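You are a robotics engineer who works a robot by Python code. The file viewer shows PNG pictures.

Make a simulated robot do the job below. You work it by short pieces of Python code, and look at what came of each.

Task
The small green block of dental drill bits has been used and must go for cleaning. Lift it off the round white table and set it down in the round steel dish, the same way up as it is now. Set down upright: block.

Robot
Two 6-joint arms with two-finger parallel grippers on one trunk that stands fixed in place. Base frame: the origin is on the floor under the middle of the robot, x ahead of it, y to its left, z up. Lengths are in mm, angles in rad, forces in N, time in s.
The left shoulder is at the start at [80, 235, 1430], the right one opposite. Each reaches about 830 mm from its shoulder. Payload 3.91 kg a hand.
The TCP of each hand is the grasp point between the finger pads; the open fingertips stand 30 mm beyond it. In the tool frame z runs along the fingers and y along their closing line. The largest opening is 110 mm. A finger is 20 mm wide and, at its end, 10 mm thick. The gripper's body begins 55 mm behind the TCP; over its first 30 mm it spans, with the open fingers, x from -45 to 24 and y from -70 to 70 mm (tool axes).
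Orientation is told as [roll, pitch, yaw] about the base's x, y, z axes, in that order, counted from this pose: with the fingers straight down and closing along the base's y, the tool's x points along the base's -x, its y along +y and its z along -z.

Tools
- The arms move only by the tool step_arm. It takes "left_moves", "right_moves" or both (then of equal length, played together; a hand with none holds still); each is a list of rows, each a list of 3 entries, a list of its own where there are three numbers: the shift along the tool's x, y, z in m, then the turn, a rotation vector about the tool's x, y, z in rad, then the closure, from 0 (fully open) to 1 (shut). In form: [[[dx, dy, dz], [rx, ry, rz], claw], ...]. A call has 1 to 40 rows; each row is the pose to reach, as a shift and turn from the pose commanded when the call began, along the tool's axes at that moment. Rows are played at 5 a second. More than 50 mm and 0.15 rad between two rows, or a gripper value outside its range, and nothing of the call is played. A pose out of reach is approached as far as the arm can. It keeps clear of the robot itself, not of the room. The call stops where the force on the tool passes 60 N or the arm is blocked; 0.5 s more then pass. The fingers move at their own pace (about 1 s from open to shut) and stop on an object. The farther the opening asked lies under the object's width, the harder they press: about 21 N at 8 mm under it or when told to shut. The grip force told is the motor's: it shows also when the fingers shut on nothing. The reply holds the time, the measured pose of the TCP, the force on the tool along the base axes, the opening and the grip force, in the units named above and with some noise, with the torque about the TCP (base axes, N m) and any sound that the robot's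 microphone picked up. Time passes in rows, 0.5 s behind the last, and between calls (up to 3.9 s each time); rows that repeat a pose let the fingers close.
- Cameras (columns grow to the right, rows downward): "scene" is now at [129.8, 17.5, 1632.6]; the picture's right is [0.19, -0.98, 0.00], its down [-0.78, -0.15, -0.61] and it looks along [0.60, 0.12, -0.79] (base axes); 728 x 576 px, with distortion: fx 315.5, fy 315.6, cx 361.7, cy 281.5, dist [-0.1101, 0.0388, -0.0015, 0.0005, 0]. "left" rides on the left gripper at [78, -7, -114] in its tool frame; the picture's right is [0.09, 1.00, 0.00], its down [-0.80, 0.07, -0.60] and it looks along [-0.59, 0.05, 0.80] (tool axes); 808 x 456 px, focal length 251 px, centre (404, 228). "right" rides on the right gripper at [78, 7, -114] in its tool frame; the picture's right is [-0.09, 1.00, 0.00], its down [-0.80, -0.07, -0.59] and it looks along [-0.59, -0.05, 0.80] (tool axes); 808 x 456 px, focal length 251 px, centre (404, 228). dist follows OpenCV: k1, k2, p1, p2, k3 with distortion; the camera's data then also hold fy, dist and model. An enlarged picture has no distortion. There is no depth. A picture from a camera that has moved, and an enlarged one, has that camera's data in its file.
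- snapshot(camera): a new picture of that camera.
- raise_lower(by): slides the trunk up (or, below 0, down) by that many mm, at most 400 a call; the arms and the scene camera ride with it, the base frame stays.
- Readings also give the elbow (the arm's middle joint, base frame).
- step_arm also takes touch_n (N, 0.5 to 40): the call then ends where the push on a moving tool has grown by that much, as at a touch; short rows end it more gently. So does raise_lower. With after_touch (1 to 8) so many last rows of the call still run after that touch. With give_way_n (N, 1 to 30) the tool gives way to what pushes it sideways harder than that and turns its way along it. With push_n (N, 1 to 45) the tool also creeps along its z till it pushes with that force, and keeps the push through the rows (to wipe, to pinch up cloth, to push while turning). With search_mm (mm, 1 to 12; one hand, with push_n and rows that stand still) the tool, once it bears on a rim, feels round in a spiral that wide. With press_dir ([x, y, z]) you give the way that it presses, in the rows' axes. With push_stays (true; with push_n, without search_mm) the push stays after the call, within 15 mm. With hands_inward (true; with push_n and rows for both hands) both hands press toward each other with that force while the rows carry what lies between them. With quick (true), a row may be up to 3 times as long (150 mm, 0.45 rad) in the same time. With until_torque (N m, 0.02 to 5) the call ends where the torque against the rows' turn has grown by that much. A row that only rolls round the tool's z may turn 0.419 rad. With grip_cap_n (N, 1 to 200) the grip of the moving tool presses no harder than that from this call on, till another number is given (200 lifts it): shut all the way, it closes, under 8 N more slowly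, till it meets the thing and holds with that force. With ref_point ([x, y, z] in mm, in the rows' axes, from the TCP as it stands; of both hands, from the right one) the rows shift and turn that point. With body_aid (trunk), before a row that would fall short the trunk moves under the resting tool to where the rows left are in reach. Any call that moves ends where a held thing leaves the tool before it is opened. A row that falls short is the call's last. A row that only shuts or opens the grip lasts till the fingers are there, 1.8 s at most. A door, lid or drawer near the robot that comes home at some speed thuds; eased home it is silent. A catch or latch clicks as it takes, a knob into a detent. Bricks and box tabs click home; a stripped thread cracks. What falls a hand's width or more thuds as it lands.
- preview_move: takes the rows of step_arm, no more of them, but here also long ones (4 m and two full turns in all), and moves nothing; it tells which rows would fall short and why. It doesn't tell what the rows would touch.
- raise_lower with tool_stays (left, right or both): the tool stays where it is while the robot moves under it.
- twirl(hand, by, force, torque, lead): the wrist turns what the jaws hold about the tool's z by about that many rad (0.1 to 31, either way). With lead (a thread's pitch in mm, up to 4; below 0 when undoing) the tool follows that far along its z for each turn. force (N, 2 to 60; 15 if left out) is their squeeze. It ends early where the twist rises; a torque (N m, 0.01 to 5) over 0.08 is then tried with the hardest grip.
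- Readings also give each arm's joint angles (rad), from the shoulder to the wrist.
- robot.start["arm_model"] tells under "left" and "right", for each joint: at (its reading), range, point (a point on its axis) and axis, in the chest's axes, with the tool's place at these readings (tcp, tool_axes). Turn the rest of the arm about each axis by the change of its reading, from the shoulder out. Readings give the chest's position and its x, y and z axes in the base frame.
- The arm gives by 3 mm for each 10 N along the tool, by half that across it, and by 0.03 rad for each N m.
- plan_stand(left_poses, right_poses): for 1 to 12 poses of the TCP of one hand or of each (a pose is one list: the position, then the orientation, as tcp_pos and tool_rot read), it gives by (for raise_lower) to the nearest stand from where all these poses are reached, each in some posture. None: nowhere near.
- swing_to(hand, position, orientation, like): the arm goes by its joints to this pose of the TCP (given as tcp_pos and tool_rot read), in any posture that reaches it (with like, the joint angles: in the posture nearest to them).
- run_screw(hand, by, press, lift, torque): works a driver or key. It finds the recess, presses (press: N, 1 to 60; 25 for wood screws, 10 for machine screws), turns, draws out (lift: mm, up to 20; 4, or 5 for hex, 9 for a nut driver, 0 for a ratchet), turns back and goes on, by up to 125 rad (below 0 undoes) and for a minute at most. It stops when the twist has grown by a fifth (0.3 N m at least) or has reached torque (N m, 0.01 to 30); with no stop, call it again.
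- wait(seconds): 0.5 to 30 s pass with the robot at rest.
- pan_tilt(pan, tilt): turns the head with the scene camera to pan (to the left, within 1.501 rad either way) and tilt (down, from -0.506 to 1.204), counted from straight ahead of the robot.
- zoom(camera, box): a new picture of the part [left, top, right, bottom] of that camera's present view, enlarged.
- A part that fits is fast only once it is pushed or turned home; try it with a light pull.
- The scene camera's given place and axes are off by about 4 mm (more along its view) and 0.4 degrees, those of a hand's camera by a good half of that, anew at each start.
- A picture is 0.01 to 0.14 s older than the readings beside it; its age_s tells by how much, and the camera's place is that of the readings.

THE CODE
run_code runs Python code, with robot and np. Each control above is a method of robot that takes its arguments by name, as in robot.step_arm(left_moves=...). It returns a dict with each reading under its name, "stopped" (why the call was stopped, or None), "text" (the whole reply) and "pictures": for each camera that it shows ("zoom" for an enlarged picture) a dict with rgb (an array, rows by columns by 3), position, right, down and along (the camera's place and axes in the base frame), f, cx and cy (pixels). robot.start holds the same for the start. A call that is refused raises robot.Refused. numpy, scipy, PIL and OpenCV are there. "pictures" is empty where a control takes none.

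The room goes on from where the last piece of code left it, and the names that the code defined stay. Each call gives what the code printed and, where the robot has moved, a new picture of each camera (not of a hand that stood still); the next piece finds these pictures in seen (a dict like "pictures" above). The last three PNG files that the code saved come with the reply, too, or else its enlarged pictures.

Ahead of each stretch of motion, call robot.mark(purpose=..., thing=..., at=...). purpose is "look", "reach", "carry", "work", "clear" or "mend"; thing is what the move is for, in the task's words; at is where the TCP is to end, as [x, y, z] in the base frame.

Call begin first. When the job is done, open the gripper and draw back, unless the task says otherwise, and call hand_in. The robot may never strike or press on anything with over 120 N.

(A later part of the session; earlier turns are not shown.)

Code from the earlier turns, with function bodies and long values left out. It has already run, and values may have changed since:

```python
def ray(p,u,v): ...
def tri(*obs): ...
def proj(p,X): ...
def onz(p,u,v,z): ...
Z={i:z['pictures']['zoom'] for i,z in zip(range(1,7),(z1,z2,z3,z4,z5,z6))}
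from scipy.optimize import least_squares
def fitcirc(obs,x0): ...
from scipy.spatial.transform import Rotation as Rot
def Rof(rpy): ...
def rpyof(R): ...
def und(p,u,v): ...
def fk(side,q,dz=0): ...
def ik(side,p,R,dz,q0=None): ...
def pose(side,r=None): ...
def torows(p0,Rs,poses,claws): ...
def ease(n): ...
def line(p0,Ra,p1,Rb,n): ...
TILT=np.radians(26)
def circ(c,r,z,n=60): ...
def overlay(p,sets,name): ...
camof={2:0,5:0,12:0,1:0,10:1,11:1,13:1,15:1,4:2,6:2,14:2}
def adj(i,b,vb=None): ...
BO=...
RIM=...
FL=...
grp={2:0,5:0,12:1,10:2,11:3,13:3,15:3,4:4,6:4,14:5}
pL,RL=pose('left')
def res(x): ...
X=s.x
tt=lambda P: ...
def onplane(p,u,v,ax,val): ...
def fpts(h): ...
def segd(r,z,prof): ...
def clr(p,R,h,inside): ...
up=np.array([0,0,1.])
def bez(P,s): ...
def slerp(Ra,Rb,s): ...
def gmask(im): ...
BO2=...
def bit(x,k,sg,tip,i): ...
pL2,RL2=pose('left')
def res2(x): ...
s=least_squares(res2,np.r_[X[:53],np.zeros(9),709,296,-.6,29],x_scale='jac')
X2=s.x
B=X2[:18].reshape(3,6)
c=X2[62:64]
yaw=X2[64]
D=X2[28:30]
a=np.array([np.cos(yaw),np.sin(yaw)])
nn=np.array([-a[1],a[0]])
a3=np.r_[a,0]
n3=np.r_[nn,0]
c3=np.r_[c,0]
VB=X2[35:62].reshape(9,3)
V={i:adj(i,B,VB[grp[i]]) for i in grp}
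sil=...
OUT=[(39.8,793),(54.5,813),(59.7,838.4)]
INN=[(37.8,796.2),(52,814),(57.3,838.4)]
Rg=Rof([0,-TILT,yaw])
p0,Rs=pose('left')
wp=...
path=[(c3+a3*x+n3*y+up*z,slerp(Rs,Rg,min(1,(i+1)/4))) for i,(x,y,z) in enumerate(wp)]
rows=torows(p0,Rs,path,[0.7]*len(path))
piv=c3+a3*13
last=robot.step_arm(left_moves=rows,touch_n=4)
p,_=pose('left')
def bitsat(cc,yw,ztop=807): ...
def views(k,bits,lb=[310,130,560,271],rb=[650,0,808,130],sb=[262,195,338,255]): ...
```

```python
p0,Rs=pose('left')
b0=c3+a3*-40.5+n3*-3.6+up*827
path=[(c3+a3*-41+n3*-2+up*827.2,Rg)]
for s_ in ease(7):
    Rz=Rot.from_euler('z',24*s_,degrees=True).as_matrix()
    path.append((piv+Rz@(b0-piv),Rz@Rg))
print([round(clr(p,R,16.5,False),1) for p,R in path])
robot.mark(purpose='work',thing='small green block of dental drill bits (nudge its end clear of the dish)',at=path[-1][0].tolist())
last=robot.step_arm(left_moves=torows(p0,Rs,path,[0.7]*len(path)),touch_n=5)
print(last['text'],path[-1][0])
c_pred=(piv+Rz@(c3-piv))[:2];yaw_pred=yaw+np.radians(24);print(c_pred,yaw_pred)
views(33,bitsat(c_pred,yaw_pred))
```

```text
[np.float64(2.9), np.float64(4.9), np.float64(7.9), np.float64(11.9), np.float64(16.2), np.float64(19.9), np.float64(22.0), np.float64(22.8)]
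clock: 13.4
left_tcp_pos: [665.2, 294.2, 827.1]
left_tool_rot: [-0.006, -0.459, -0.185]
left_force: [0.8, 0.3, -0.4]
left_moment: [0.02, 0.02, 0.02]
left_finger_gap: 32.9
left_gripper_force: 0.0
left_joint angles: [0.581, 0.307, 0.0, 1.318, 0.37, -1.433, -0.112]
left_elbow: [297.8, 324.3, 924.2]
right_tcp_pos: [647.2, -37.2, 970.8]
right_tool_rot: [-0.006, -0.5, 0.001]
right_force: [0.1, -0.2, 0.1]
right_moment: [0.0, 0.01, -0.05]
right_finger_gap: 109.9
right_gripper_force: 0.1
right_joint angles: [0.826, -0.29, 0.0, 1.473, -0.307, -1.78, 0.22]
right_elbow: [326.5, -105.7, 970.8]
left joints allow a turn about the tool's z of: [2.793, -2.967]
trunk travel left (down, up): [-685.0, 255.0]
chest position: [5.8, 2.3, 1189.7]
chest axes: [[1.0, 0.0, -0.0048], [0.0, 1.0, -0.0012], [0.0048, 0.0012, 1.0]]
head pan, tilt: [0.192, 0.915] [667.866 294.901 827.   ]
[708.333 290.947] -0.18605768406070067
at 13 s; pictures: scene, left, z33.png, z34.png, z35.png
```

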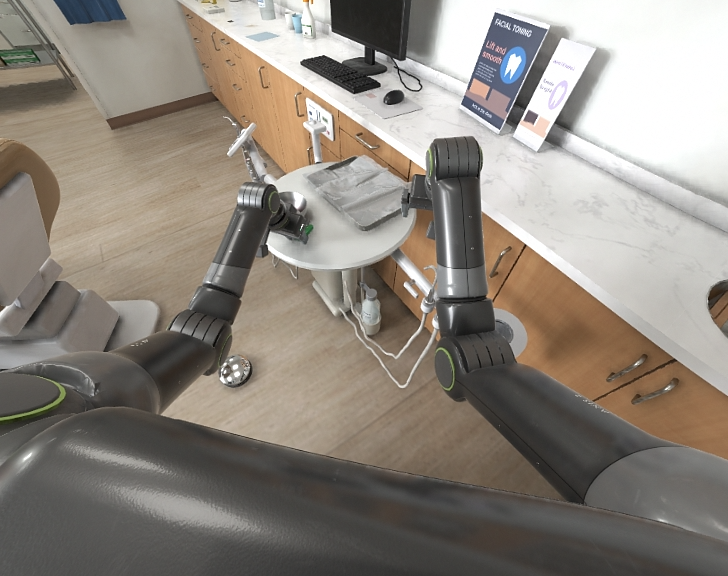

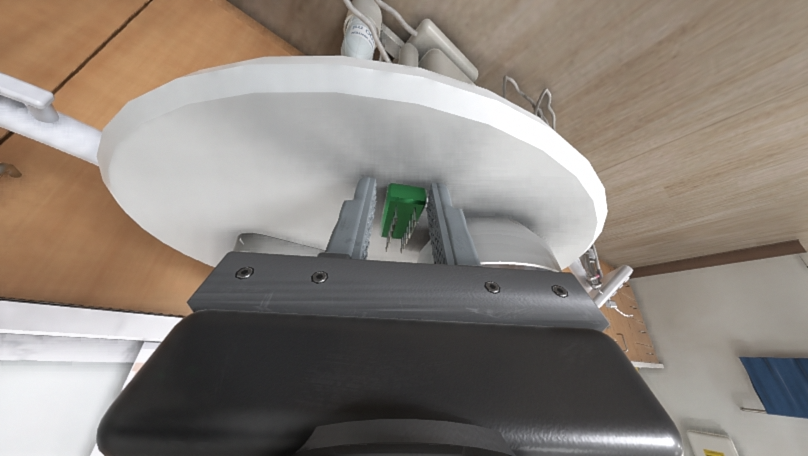

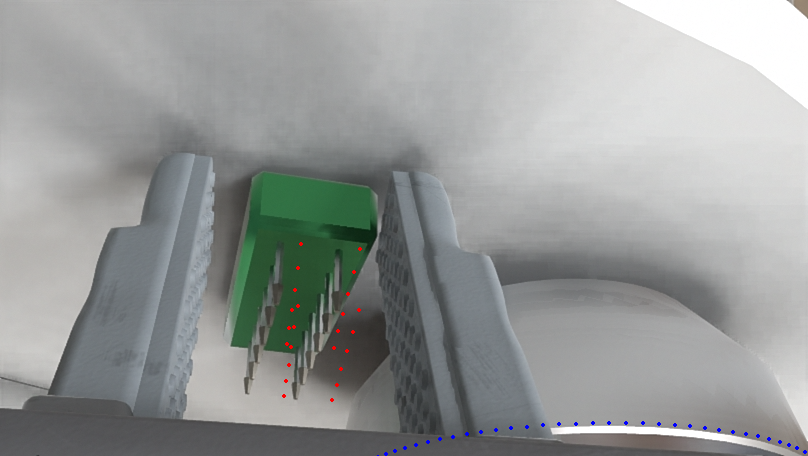

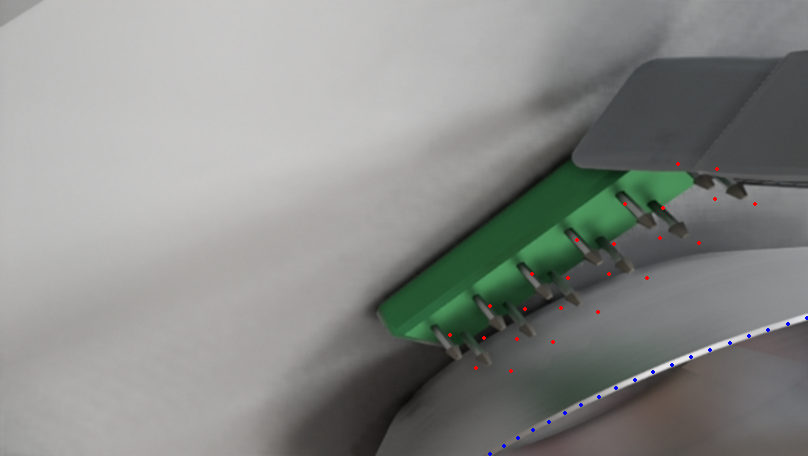

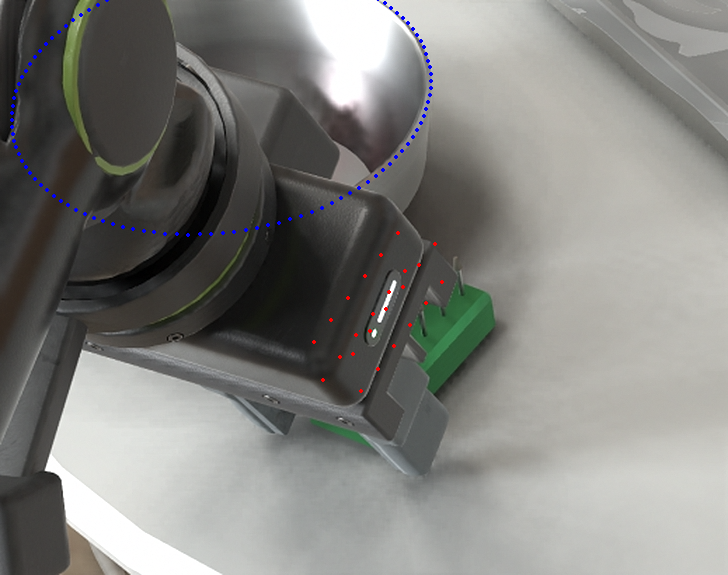

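```python
def fitblock(obs,x0):
    def r(x):
        bs=bitsat(x[:2],x[2]);out=[]
        for v,sg,tip,i,uv in obs: out+=list(proj(adj(v,B),bs[(sg>0)*12+tip*6+i])-uv)
        return out
    s=least_squares(r,x0);return s.x,s.fun
obs=[(33,-1,0,0,(280,243)),(33,1,0,0,(339,251)),(33,-1,1,5,(246,394)),(33,1,1,5,(295,400)),(33,1,1,4,(302,385)),(33,1,1,3,(309,369))]+[(34,-1,0,i+1,uv) for i,uv in enumerate([(619,194),(569,231),(522,266),(477,298),(434,328)])]
xb,f=fitblock(obs,[*c_pred,yaw_pred]);print(xb,f.round(1))
print(fitblock(obs[:6],xb))
c=xb[:2];yaw=xb[2]
a=np.array([np.cos(yaw),np.sin(yaw)]);nn=np.array([-a[1],a[0]]);a3=np.r_[a,0];n3=np.r_[nn,0];c3=np.r_[c,0]
p0,Rs=pose('left');Rg=Rof([0,-TILT,yaw])
print('dish rel',(D-c)@a,(D-c)@nn,'tcp rel',(p0-c3)@a3,(p0-c3)@n3)
print([round(clr(c3+a3*(a0-13.2)+up*827,Rg,16.5,False),1) for a0 in (-20,-12,-8,-6,-4,0)])
```

```text
[706.01  284.779  -0.294] [ 2.5 -5.   1.9 -4.8  1.5 -3.4  0.8 -4.   0.9 -3.5  1.7 -3.4 -0.6  1.1
 -2.2  0.6 -3.3 -0.4 -3.2 -0.6 -2.2 -0.9]
(array([707.971, 284.191,  -0.291]), array([ 0.569,  0.354, -0.658,  0.331,  0.797, -0.313, -0.332, -1.001,
       -0.43 , -0.282,  0.1  ,  0.137]))
dish rel 34.10067062615587 79.98598686291268 tcp rel -41.790134410608395 -2.791137494877106
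[np.float64(16.1), np.float64(10.3), np.float64(7.6), np.float64(6.3), np.float64(5.0), np.float64(2.5)]
at 13 s; pictures: none, as the robot has not moved
```

```python
wp=[(-39.8,-1.4,.5),(-34.5,-0.2,.95),(-27.5,0,1),(-21.5,0,1),(-18.6,0,1)]
path=[(c3+a3*x+n3*y+up*826.8,slerp(Rs,Rg,f)) for x,y,f in wp]
rows=torows(p0,Rs,path+[path[-1]],[0.7]*5+[1.0])
robot.mark(purpose='reach',thing='small green block of dental drill bits',at=path[-1][0].tolist())
last=robot.step_arm(left_moves=rows,touch_n=8,grip_cap_n=15)
print(last['text'],path[-1][0])
views(36,bitsat(c,yaw),lb=[310,130,510,243])
```

```text
clock: 15.8
left_tcp_pos: [690.4, 289.6, 826.4]
left_tool_rot: [0.006, -0.452, -0.293]
left_force: [1.1, 0.7, -0.3]
left_moment: [-0.01, -0.01, 0.0]
left_finger_gap: 25.4
left_gripper_force: 12.7
left_joint angles: [0.66, 0.307, 0.0, 1.176, 0.408, -1.389, -0.243]
left_elbow: [323.1, 316.6, 945.8]
right_tcp_pos: [647.1, -37.1, 970.8]
right_tool_rot: [-0.006, -0.5, 0.001]
right_force: [-0.7, 0.1, 0.0]
right_moment: [0.03, 0.0, 0.0]
right_finger_gap: 109.9
right_gripper_force: 0.1
right_joint angles: [0.826, -0.29, 0.0, 1.475, -0.307, -1.782, 0.22]
right_elbow: [326.5, -105.7, 970.8]
left joints allow a turn about the tool's z of: [2.618, -3.142]
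trunk travel left (down, up): [-685.0, 255.0]
chest position: [6.0, 2.4, 1189.7]
chest axes: [[1.0, 0.0, -0.0049], [0.0, 1.0, -0.0013], [0.0049, 0.0013, 1.0]]
head pan, tilt: [0.192, 0.915] [688.206 290.161 826.8  ]
at 16 s; pictures: scene, left, z36.png, z37.png, z38.png
```

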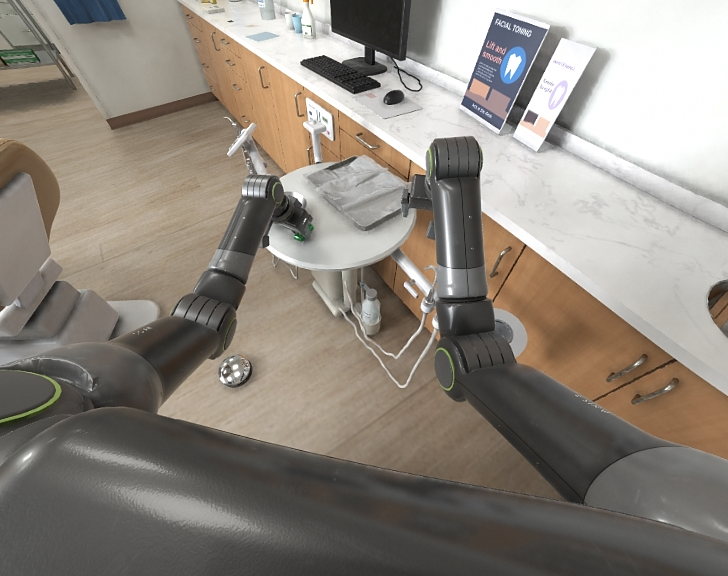

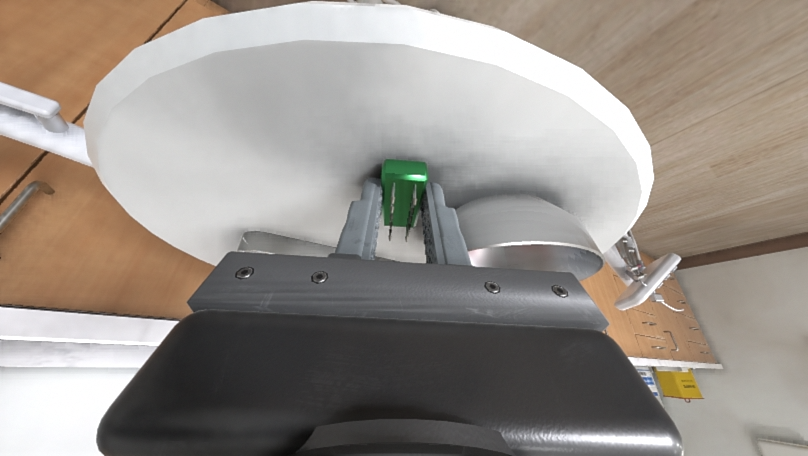

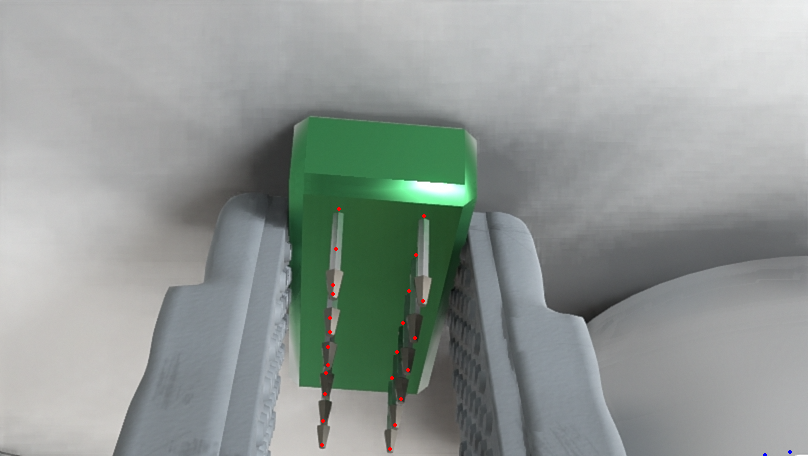

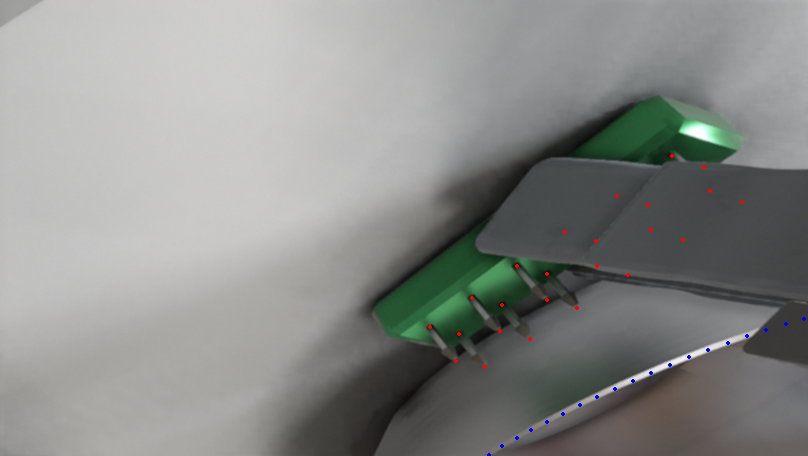

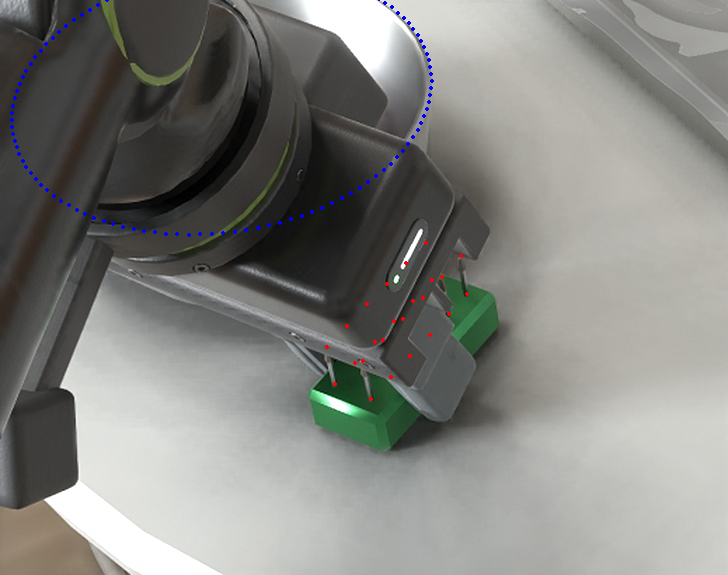

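```python
pg,Rgr=pose('left')
cb=np.r_[c,792.8]            # middle of the block's underside
rel=Rgr.T@(cb-pg)
blk=np.array([Rgr.T@(cb+a3*x+n3*y+up*z-pg) for x in np.linspace(-30,30,13) for y in np.linspace(-12.8,12.8,6) for z in (0,14)])
def bclr(p,R):
    W=p+blk@R.T;r=np.hypot(*(W[:,:2]-D).T);return min(segd(r,W[:,2],OUT).min(),segd(r,W[:,2],INN).min())
dy=0-yaw
path=[]
for s_ in ease(13):
    b=bez([cb,cb+up*60-n3*5,cb+up*95-n3*3,np.r_[D,888],np.r_[D,868],np.r_[D,838]],s_)
    f=np.clip((s_-.15)/.7,0,1);R=Rot.from_euler('z',dy*f*f*(3-2*f)).as_matrix()@Rgr
    path.append((b-R@rel,R));print(b,round(bclr(*path[-1]),1),round(abs(clr(*path[-1],12.8,s_>.6)),1))
rows=torows(pg,Rgr,path,[1]*len(path))
pv=robot.preview_move(left_moves=rows)['text'];print(pv)
if 'every row' in pv and min(bclr(*q) for q in path)>6:
    robot.mark(purpose='carry',thing='small green block of dental drill bits',at=path[-1][0].tolist())
    last=robot.step_arm(left_moves=rows)
    print(last['text'],path[-1][0])
    p,R=pose('left');b=p+R@rel;print(b)
    views(39,bitsat(b[:2],last['left_tool_rot'][2],b[2]+14.2),lb=[290,110,520,240],rb=[650,60,808,190],sb=[255,175,331,235])
```

```text
[705.896 284.397 797.781] 13.2 6.6
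[705.758 283.668 810.878] 11.3 8.1
[706.474 283.961 828.584] 9.2 4.4
[709.659 287.468 846.959] 9.3 14.4
[716.678 295.916 862.387] 24.0 26.4
[727.33  308.992 872.292] 33.9 38.8
[739.485 323.979 875.602] 37.2 39.3
[750.166 337.151 872.796] 35.3 38.9
[757.281 345.918 865.554] 32.7 38.3
[760.666 350.083 856.192] 29.1 36.0
[761.665 351.311 847.126] 26.0 33.1
[761.795 351.471 840.497] 24.6 31.4
[761.798 351.474 838.   ] 24.0 30.7
every row is in reach
clock: 18.9
left_tcp_pos: [744.9, 352.9, 870.0]
left_tool_rot: [0.004, -0.45, 0.0]
left_force: [0.0, 0.4, -0.7]
left_moment: [0.01, 0.01, 0.0]
left_finger_gap: 25.0
left_gripper_force: 12.9
left_joint angles: [0.862, 0.389, 0.0, 0.895, 0.36, -1.321, -0.037]
left_elbow: [368.6, 334.0, 1004.0]
right_tcp_pos: [647.2, -37.1, 970.7]
right_tool_rot: [-0.006, -0.5, 0.001]
right_force: [0.7, 0.3, -0.6]
right_moment: [0.0, 0.0, 0.01]
right_finger_gap: 109.9
right_gripper_force: 0.0
right_joint angles: [0.826, -0.29, 0.0, 1.477, -0.307, -1.782, 0.22]
right_elbow: [326.5, -105.7, 970.8]
left joints allow a turn about the tool's z of: [2.967, -2.967]
trunk travel left (down, up): [-685.0, 255.0]
chest position: [6.4, 2.3, 1191.2]
chest axes: [[1.0, 0.0, -0.0053], [0.0, 1.0, -0.0014], [0.0053, 0.0014, 1.0]]
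head pan, tilt: [0.192, 0.915] [745.46  351.572 871.6  ]
[761.17  352.718 836.368]
at 19 s; pictures: scene, left, z39.png, z40.png, z41.png
```

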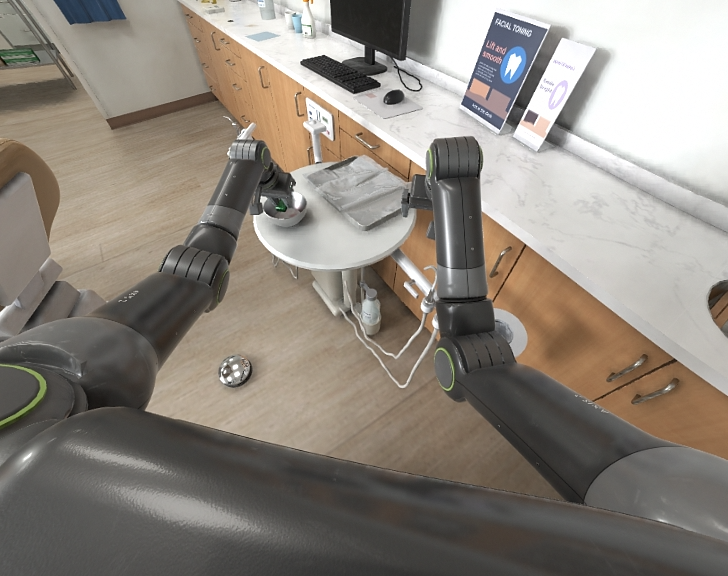

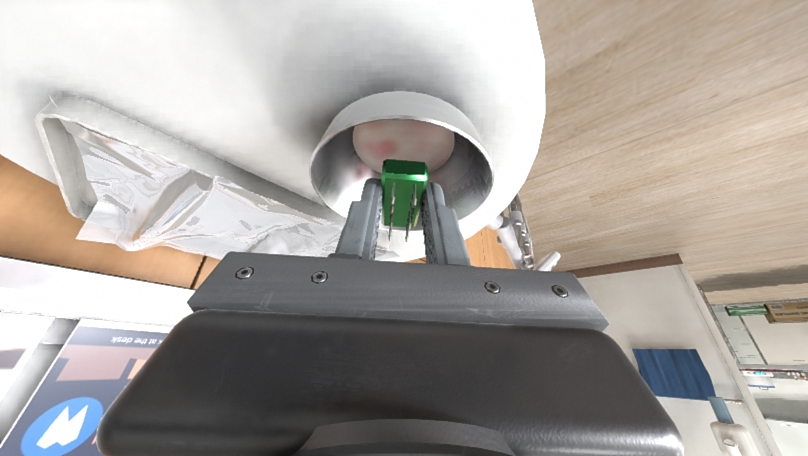

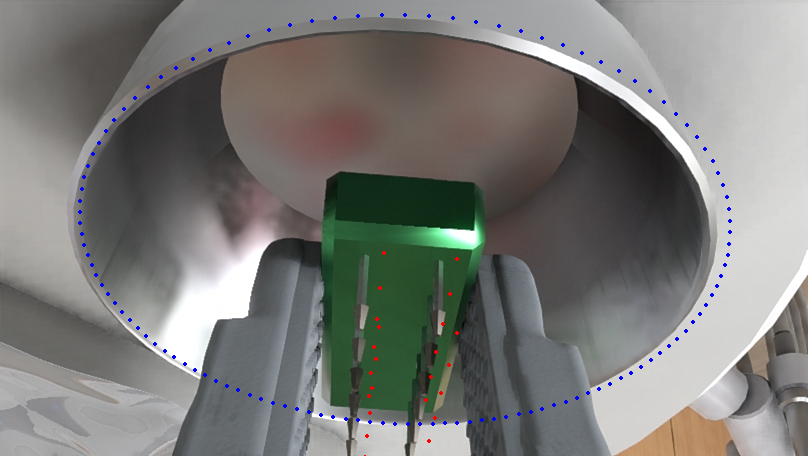

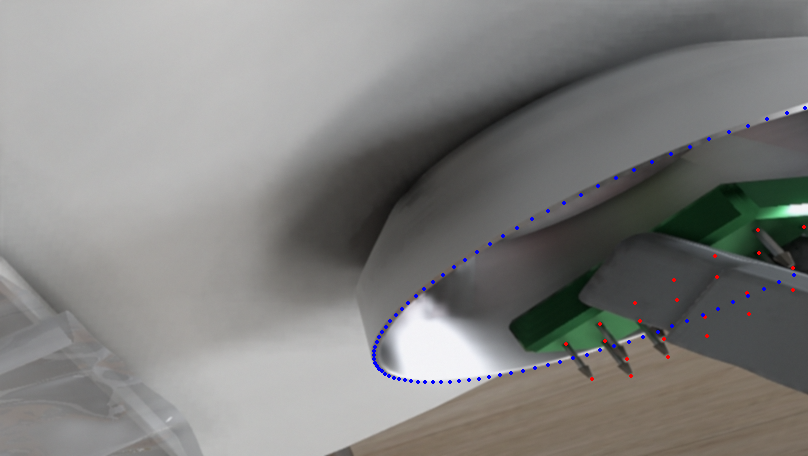

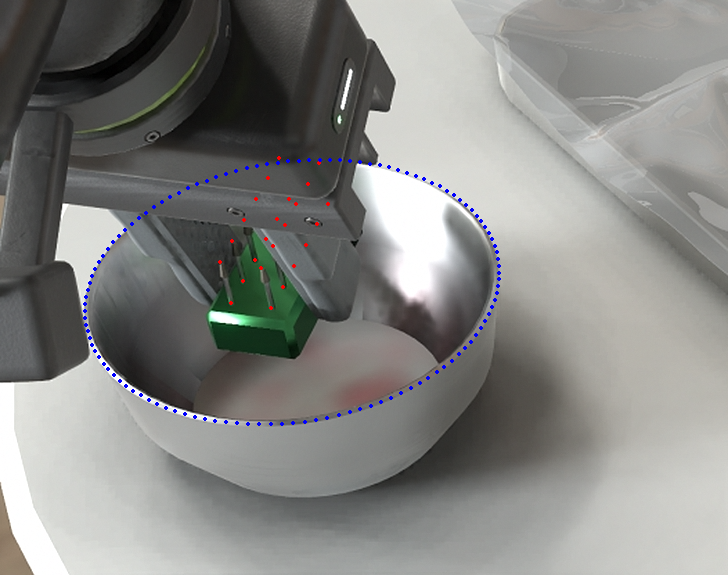

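```python
p0,Rs=pose('left');Rt=path[-1][1];b0=p0+Rs@rel
zs=[832,827,822,817,812,807,803,800,798.3,797,796,795,794,793,792]
path=[]
for i,z in enumerate(zs):
    f=min(1,(i+1)/4);R=slerp(Rs,Rt,f);b=np.r_[b0[:2]+(D-b0[:2])*f,z];path.append((b-R@rel,R))
rows=torows(p0,Rs,path,[1]*len(path))
pv=robot.preview_move(left_moves=rows)['text'];print(pv)
if 'every row' in pv:
    robot.mark(purpose='carry',thing='small green block of dental drill bits',at=path[10][0].tolist())
    last=robot.step_arm(left_moves=rows,touch_n=3)
    print(last['stopped'],last['text'])
    p,R=pose('left');b=p+R@rel;print(b)
    views(42,bitsat(b[:2],last['left_tool_rot'][2],b[2]+14.2),lb=[270,120,540,272],rb=[650,60,808,190],sb=[255,175,331,235])
```

```text
every row is in reach
stopped in row 15 (left hand): the force on the tool changed by as much as was asked; the commanded pose now lies on the row's line, as far along as the tool got clock: 22.3
left_tcp_pos: [746.2, 350.7, 829.5]
left_tool_rot: [0.004, -0.452, 0.0]
left_force: [0.2, 0.7, 2.3]
left_moment: [0.06, 0.02, 0.01]
left_finger_gap: 25.0
left_gripper_force: 13.2
left_joint angles: [0.855, 0.363, 0.0, 0.778, 0.349, -1.199, -0.065]
left_elbow: [367.6, 325.4, 997.9]
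right_tcp_pos: [647.1, -37.0, 970.8]
right_tool_rot: [-0.006, -0.5, 0.001]
right_force: [-0.1, 0.2, 0.4]
right_moment: [0.0, -0.01, 0.0]
right_finger_gap: 109.9
right_gripper_force: 0.0
right_joint angles: [0.826, -0.29, 0.0, 1.475, -0.307, -1.782, 0.22]
right_elbow: [326.5, -105.7, 970.8]
left joints allow a turn about the tool's z of: [2.793, -2.967]
trunk travel left (down, up): [-686.0, 254.0]
chest position: [6.1, 2.2, 1191.2]
chest axes: [[1.0, 0.0, -0.005], [-0.0001, 1.0, -0.0014], [0.005, 0.0014, 1.0]]
head pan, tilt: [0.192, 0.915]
stopped in row 15 (left hand): the force on the tool changed by as much as was asked; the commanded pose now lies on the row's line, as far along as the tool got
[762.537 350.518 795.9  ]
at 22 s; pictures: scene, left, z42.png, z43.png, z44.png
```

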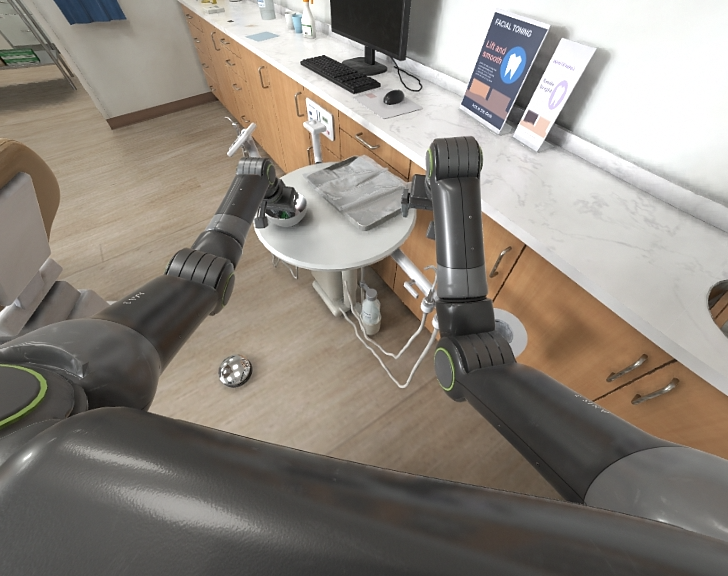

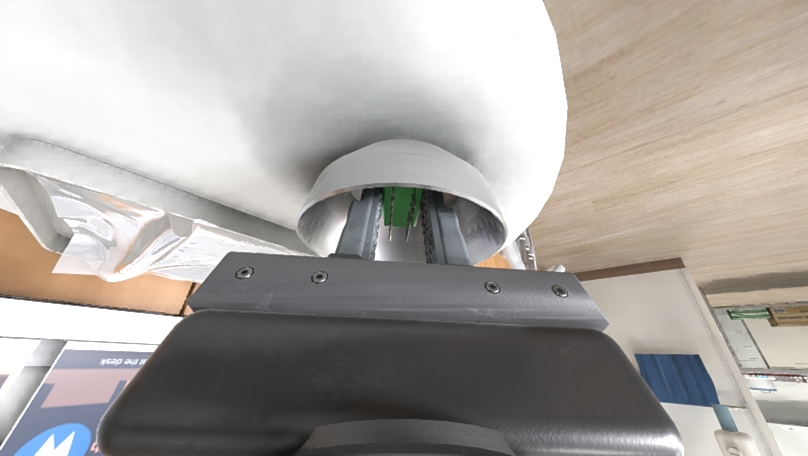

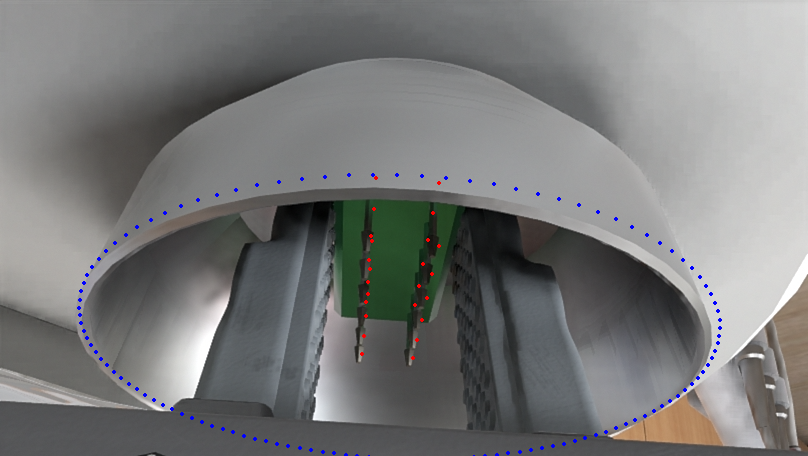

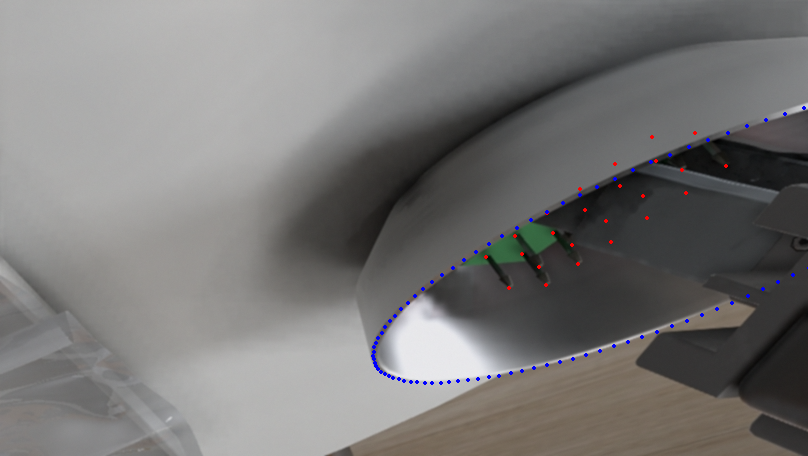

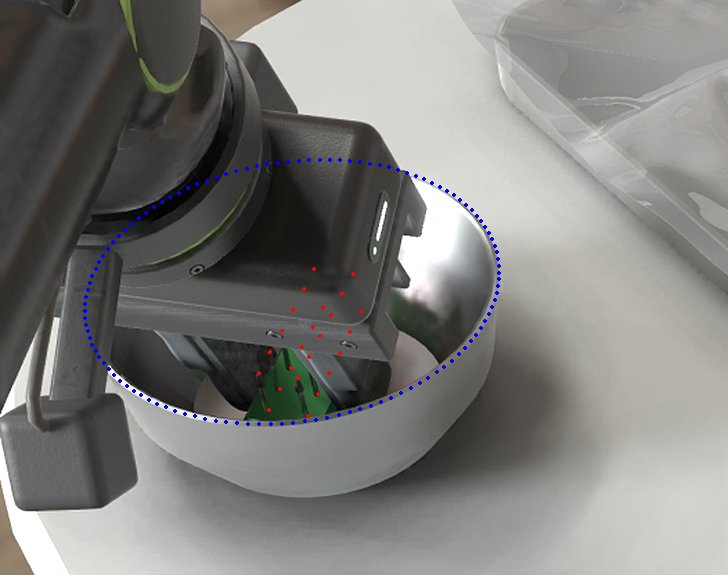

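```python
p0,Rs=pose('left')
end=p0+np.array([-95,10,150.])
path=[(p0,Rs)]+[(bez([p0,p0+[-8,0,60],p0+[-30,0,115],end],s_),Rs) for s_ in ease(10)]
cl=[0.68 if p[2]-p0[2]<85 else 0.0 for p,_ in path]
cs=[round(abs(clr(p,R,18 if k>.5 else 55,True)),1) for (p,R),k in zip(path,cl)];print(cs,cl)
if min(cs)>4:
    robot.mark(purpose='clear',thing='small green block of dental drill bits',at=end.tolist())
    last=robot.step_arm(left_moves=torows(p0,Rs,path,cl))
    print(last['stopped'],last['text'])
    views(45,bitsat(b[:2],0,b[2]+14.2),lb=[300,70,500,200],rb=[650,60,808,190],sb=[255,175,331,235])
```

```text
[np.float64(7.2), np.float64(9.5), np.float64(13.6), np.float64(21.5), np.float64(27.7), np.float64(45.3), np.float64(70.2), np.float64(91.3), np.float64(109.0), np.float64(121.5), np.float64(126.2)] [0.68, 0.68, 0.68, 0.68, 0.68, 0.68, 0.0, 0.0, 0.0, 0.0, 0.0]
None clock: 25.2
left_tcp_pos: [650.4, 360.7, 979.1]
left_tool_rot: [0.005, -0.46, 0.0]
left_force: [0.1, 0.0, -0.5]
left_moment: [0.0, -0.01, 0.01]
left_finger_gap: 110.3
left_gripper_force: 0.1
left_joint angles: [0.709, 0.546, 0.0, 1.553, 0.517, -1.782, 0.155]
left_elbow: [324.2, 394.1, 987.1]
right_tcp_pos: [647.2, -37.1, 970.8]
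right_tool_rot: [-0.006, -0.5, 0.001]
right_force: [0.0, 1.1, 0.1]
right_moment: [0.01, -0.02, 0.0]
right_finger_gap: 109.9
right_gripper_force: 0.1
right_joint angles: [0.826, -0.29, 0.0, 1.475, -0.305, -1.78, 0.22]
right_elbow: [326.5, -105.7, 970.8]
left joints allow a turn about the tool's z of: [3.142, -2.793]
trunk travel left (down, up): [-686.0, 254.0]
chest position: [6.0, 2.1, 1191.4]
chest axes: [[1.0, 0.0, -0.0048], [0.0, 1.0, -0.0016], [0.0048, 0.0016, 1.0]]
head pan, tilt: [0.192, 0.915]
at 25 s; pictures: scene, left, z45.png, z46.png, z47.png
```

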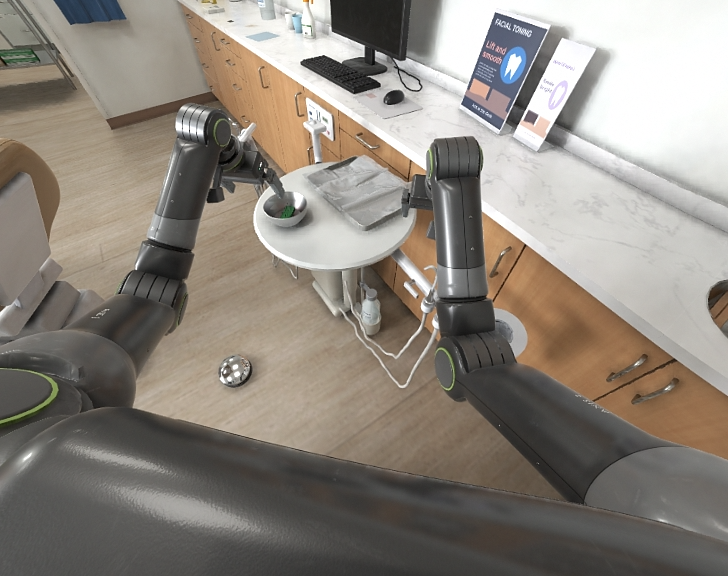

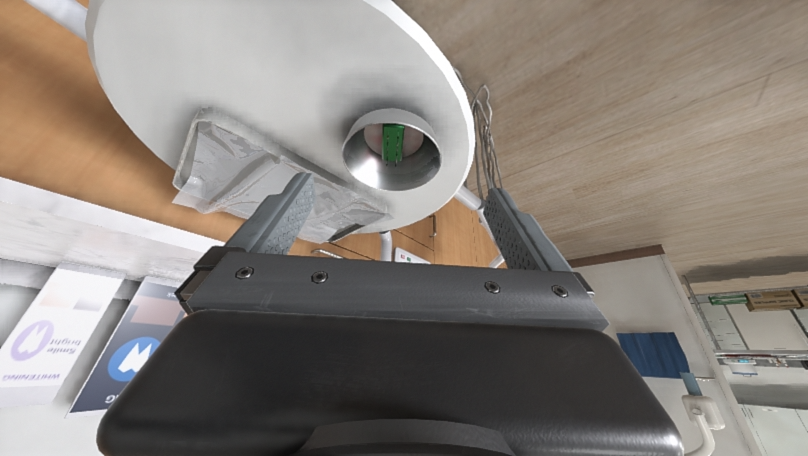

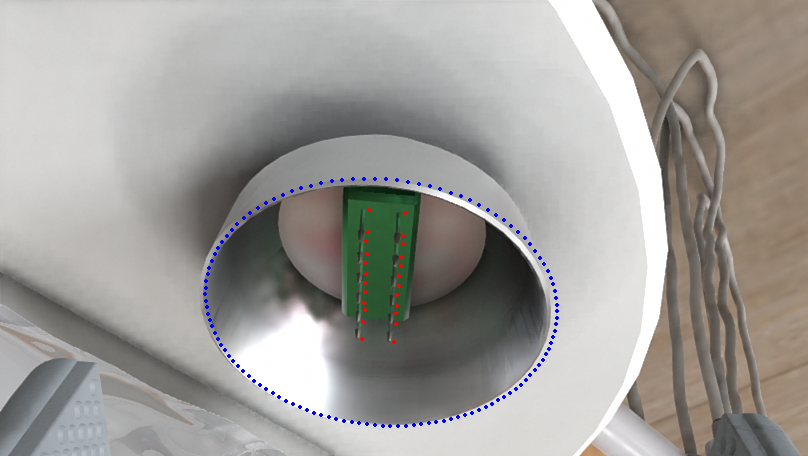

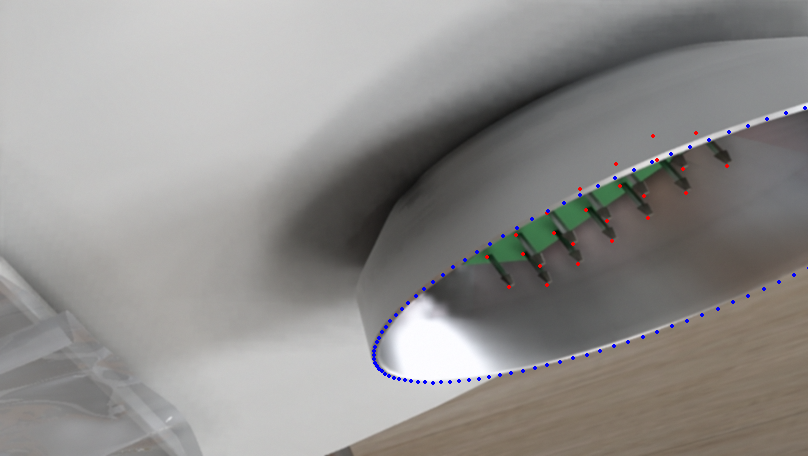

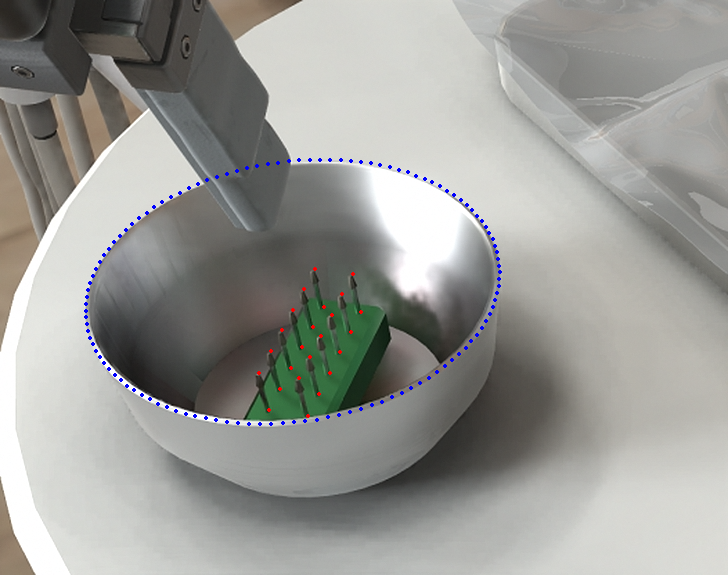

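Request:
hand_in()

```text
Handed in.
```

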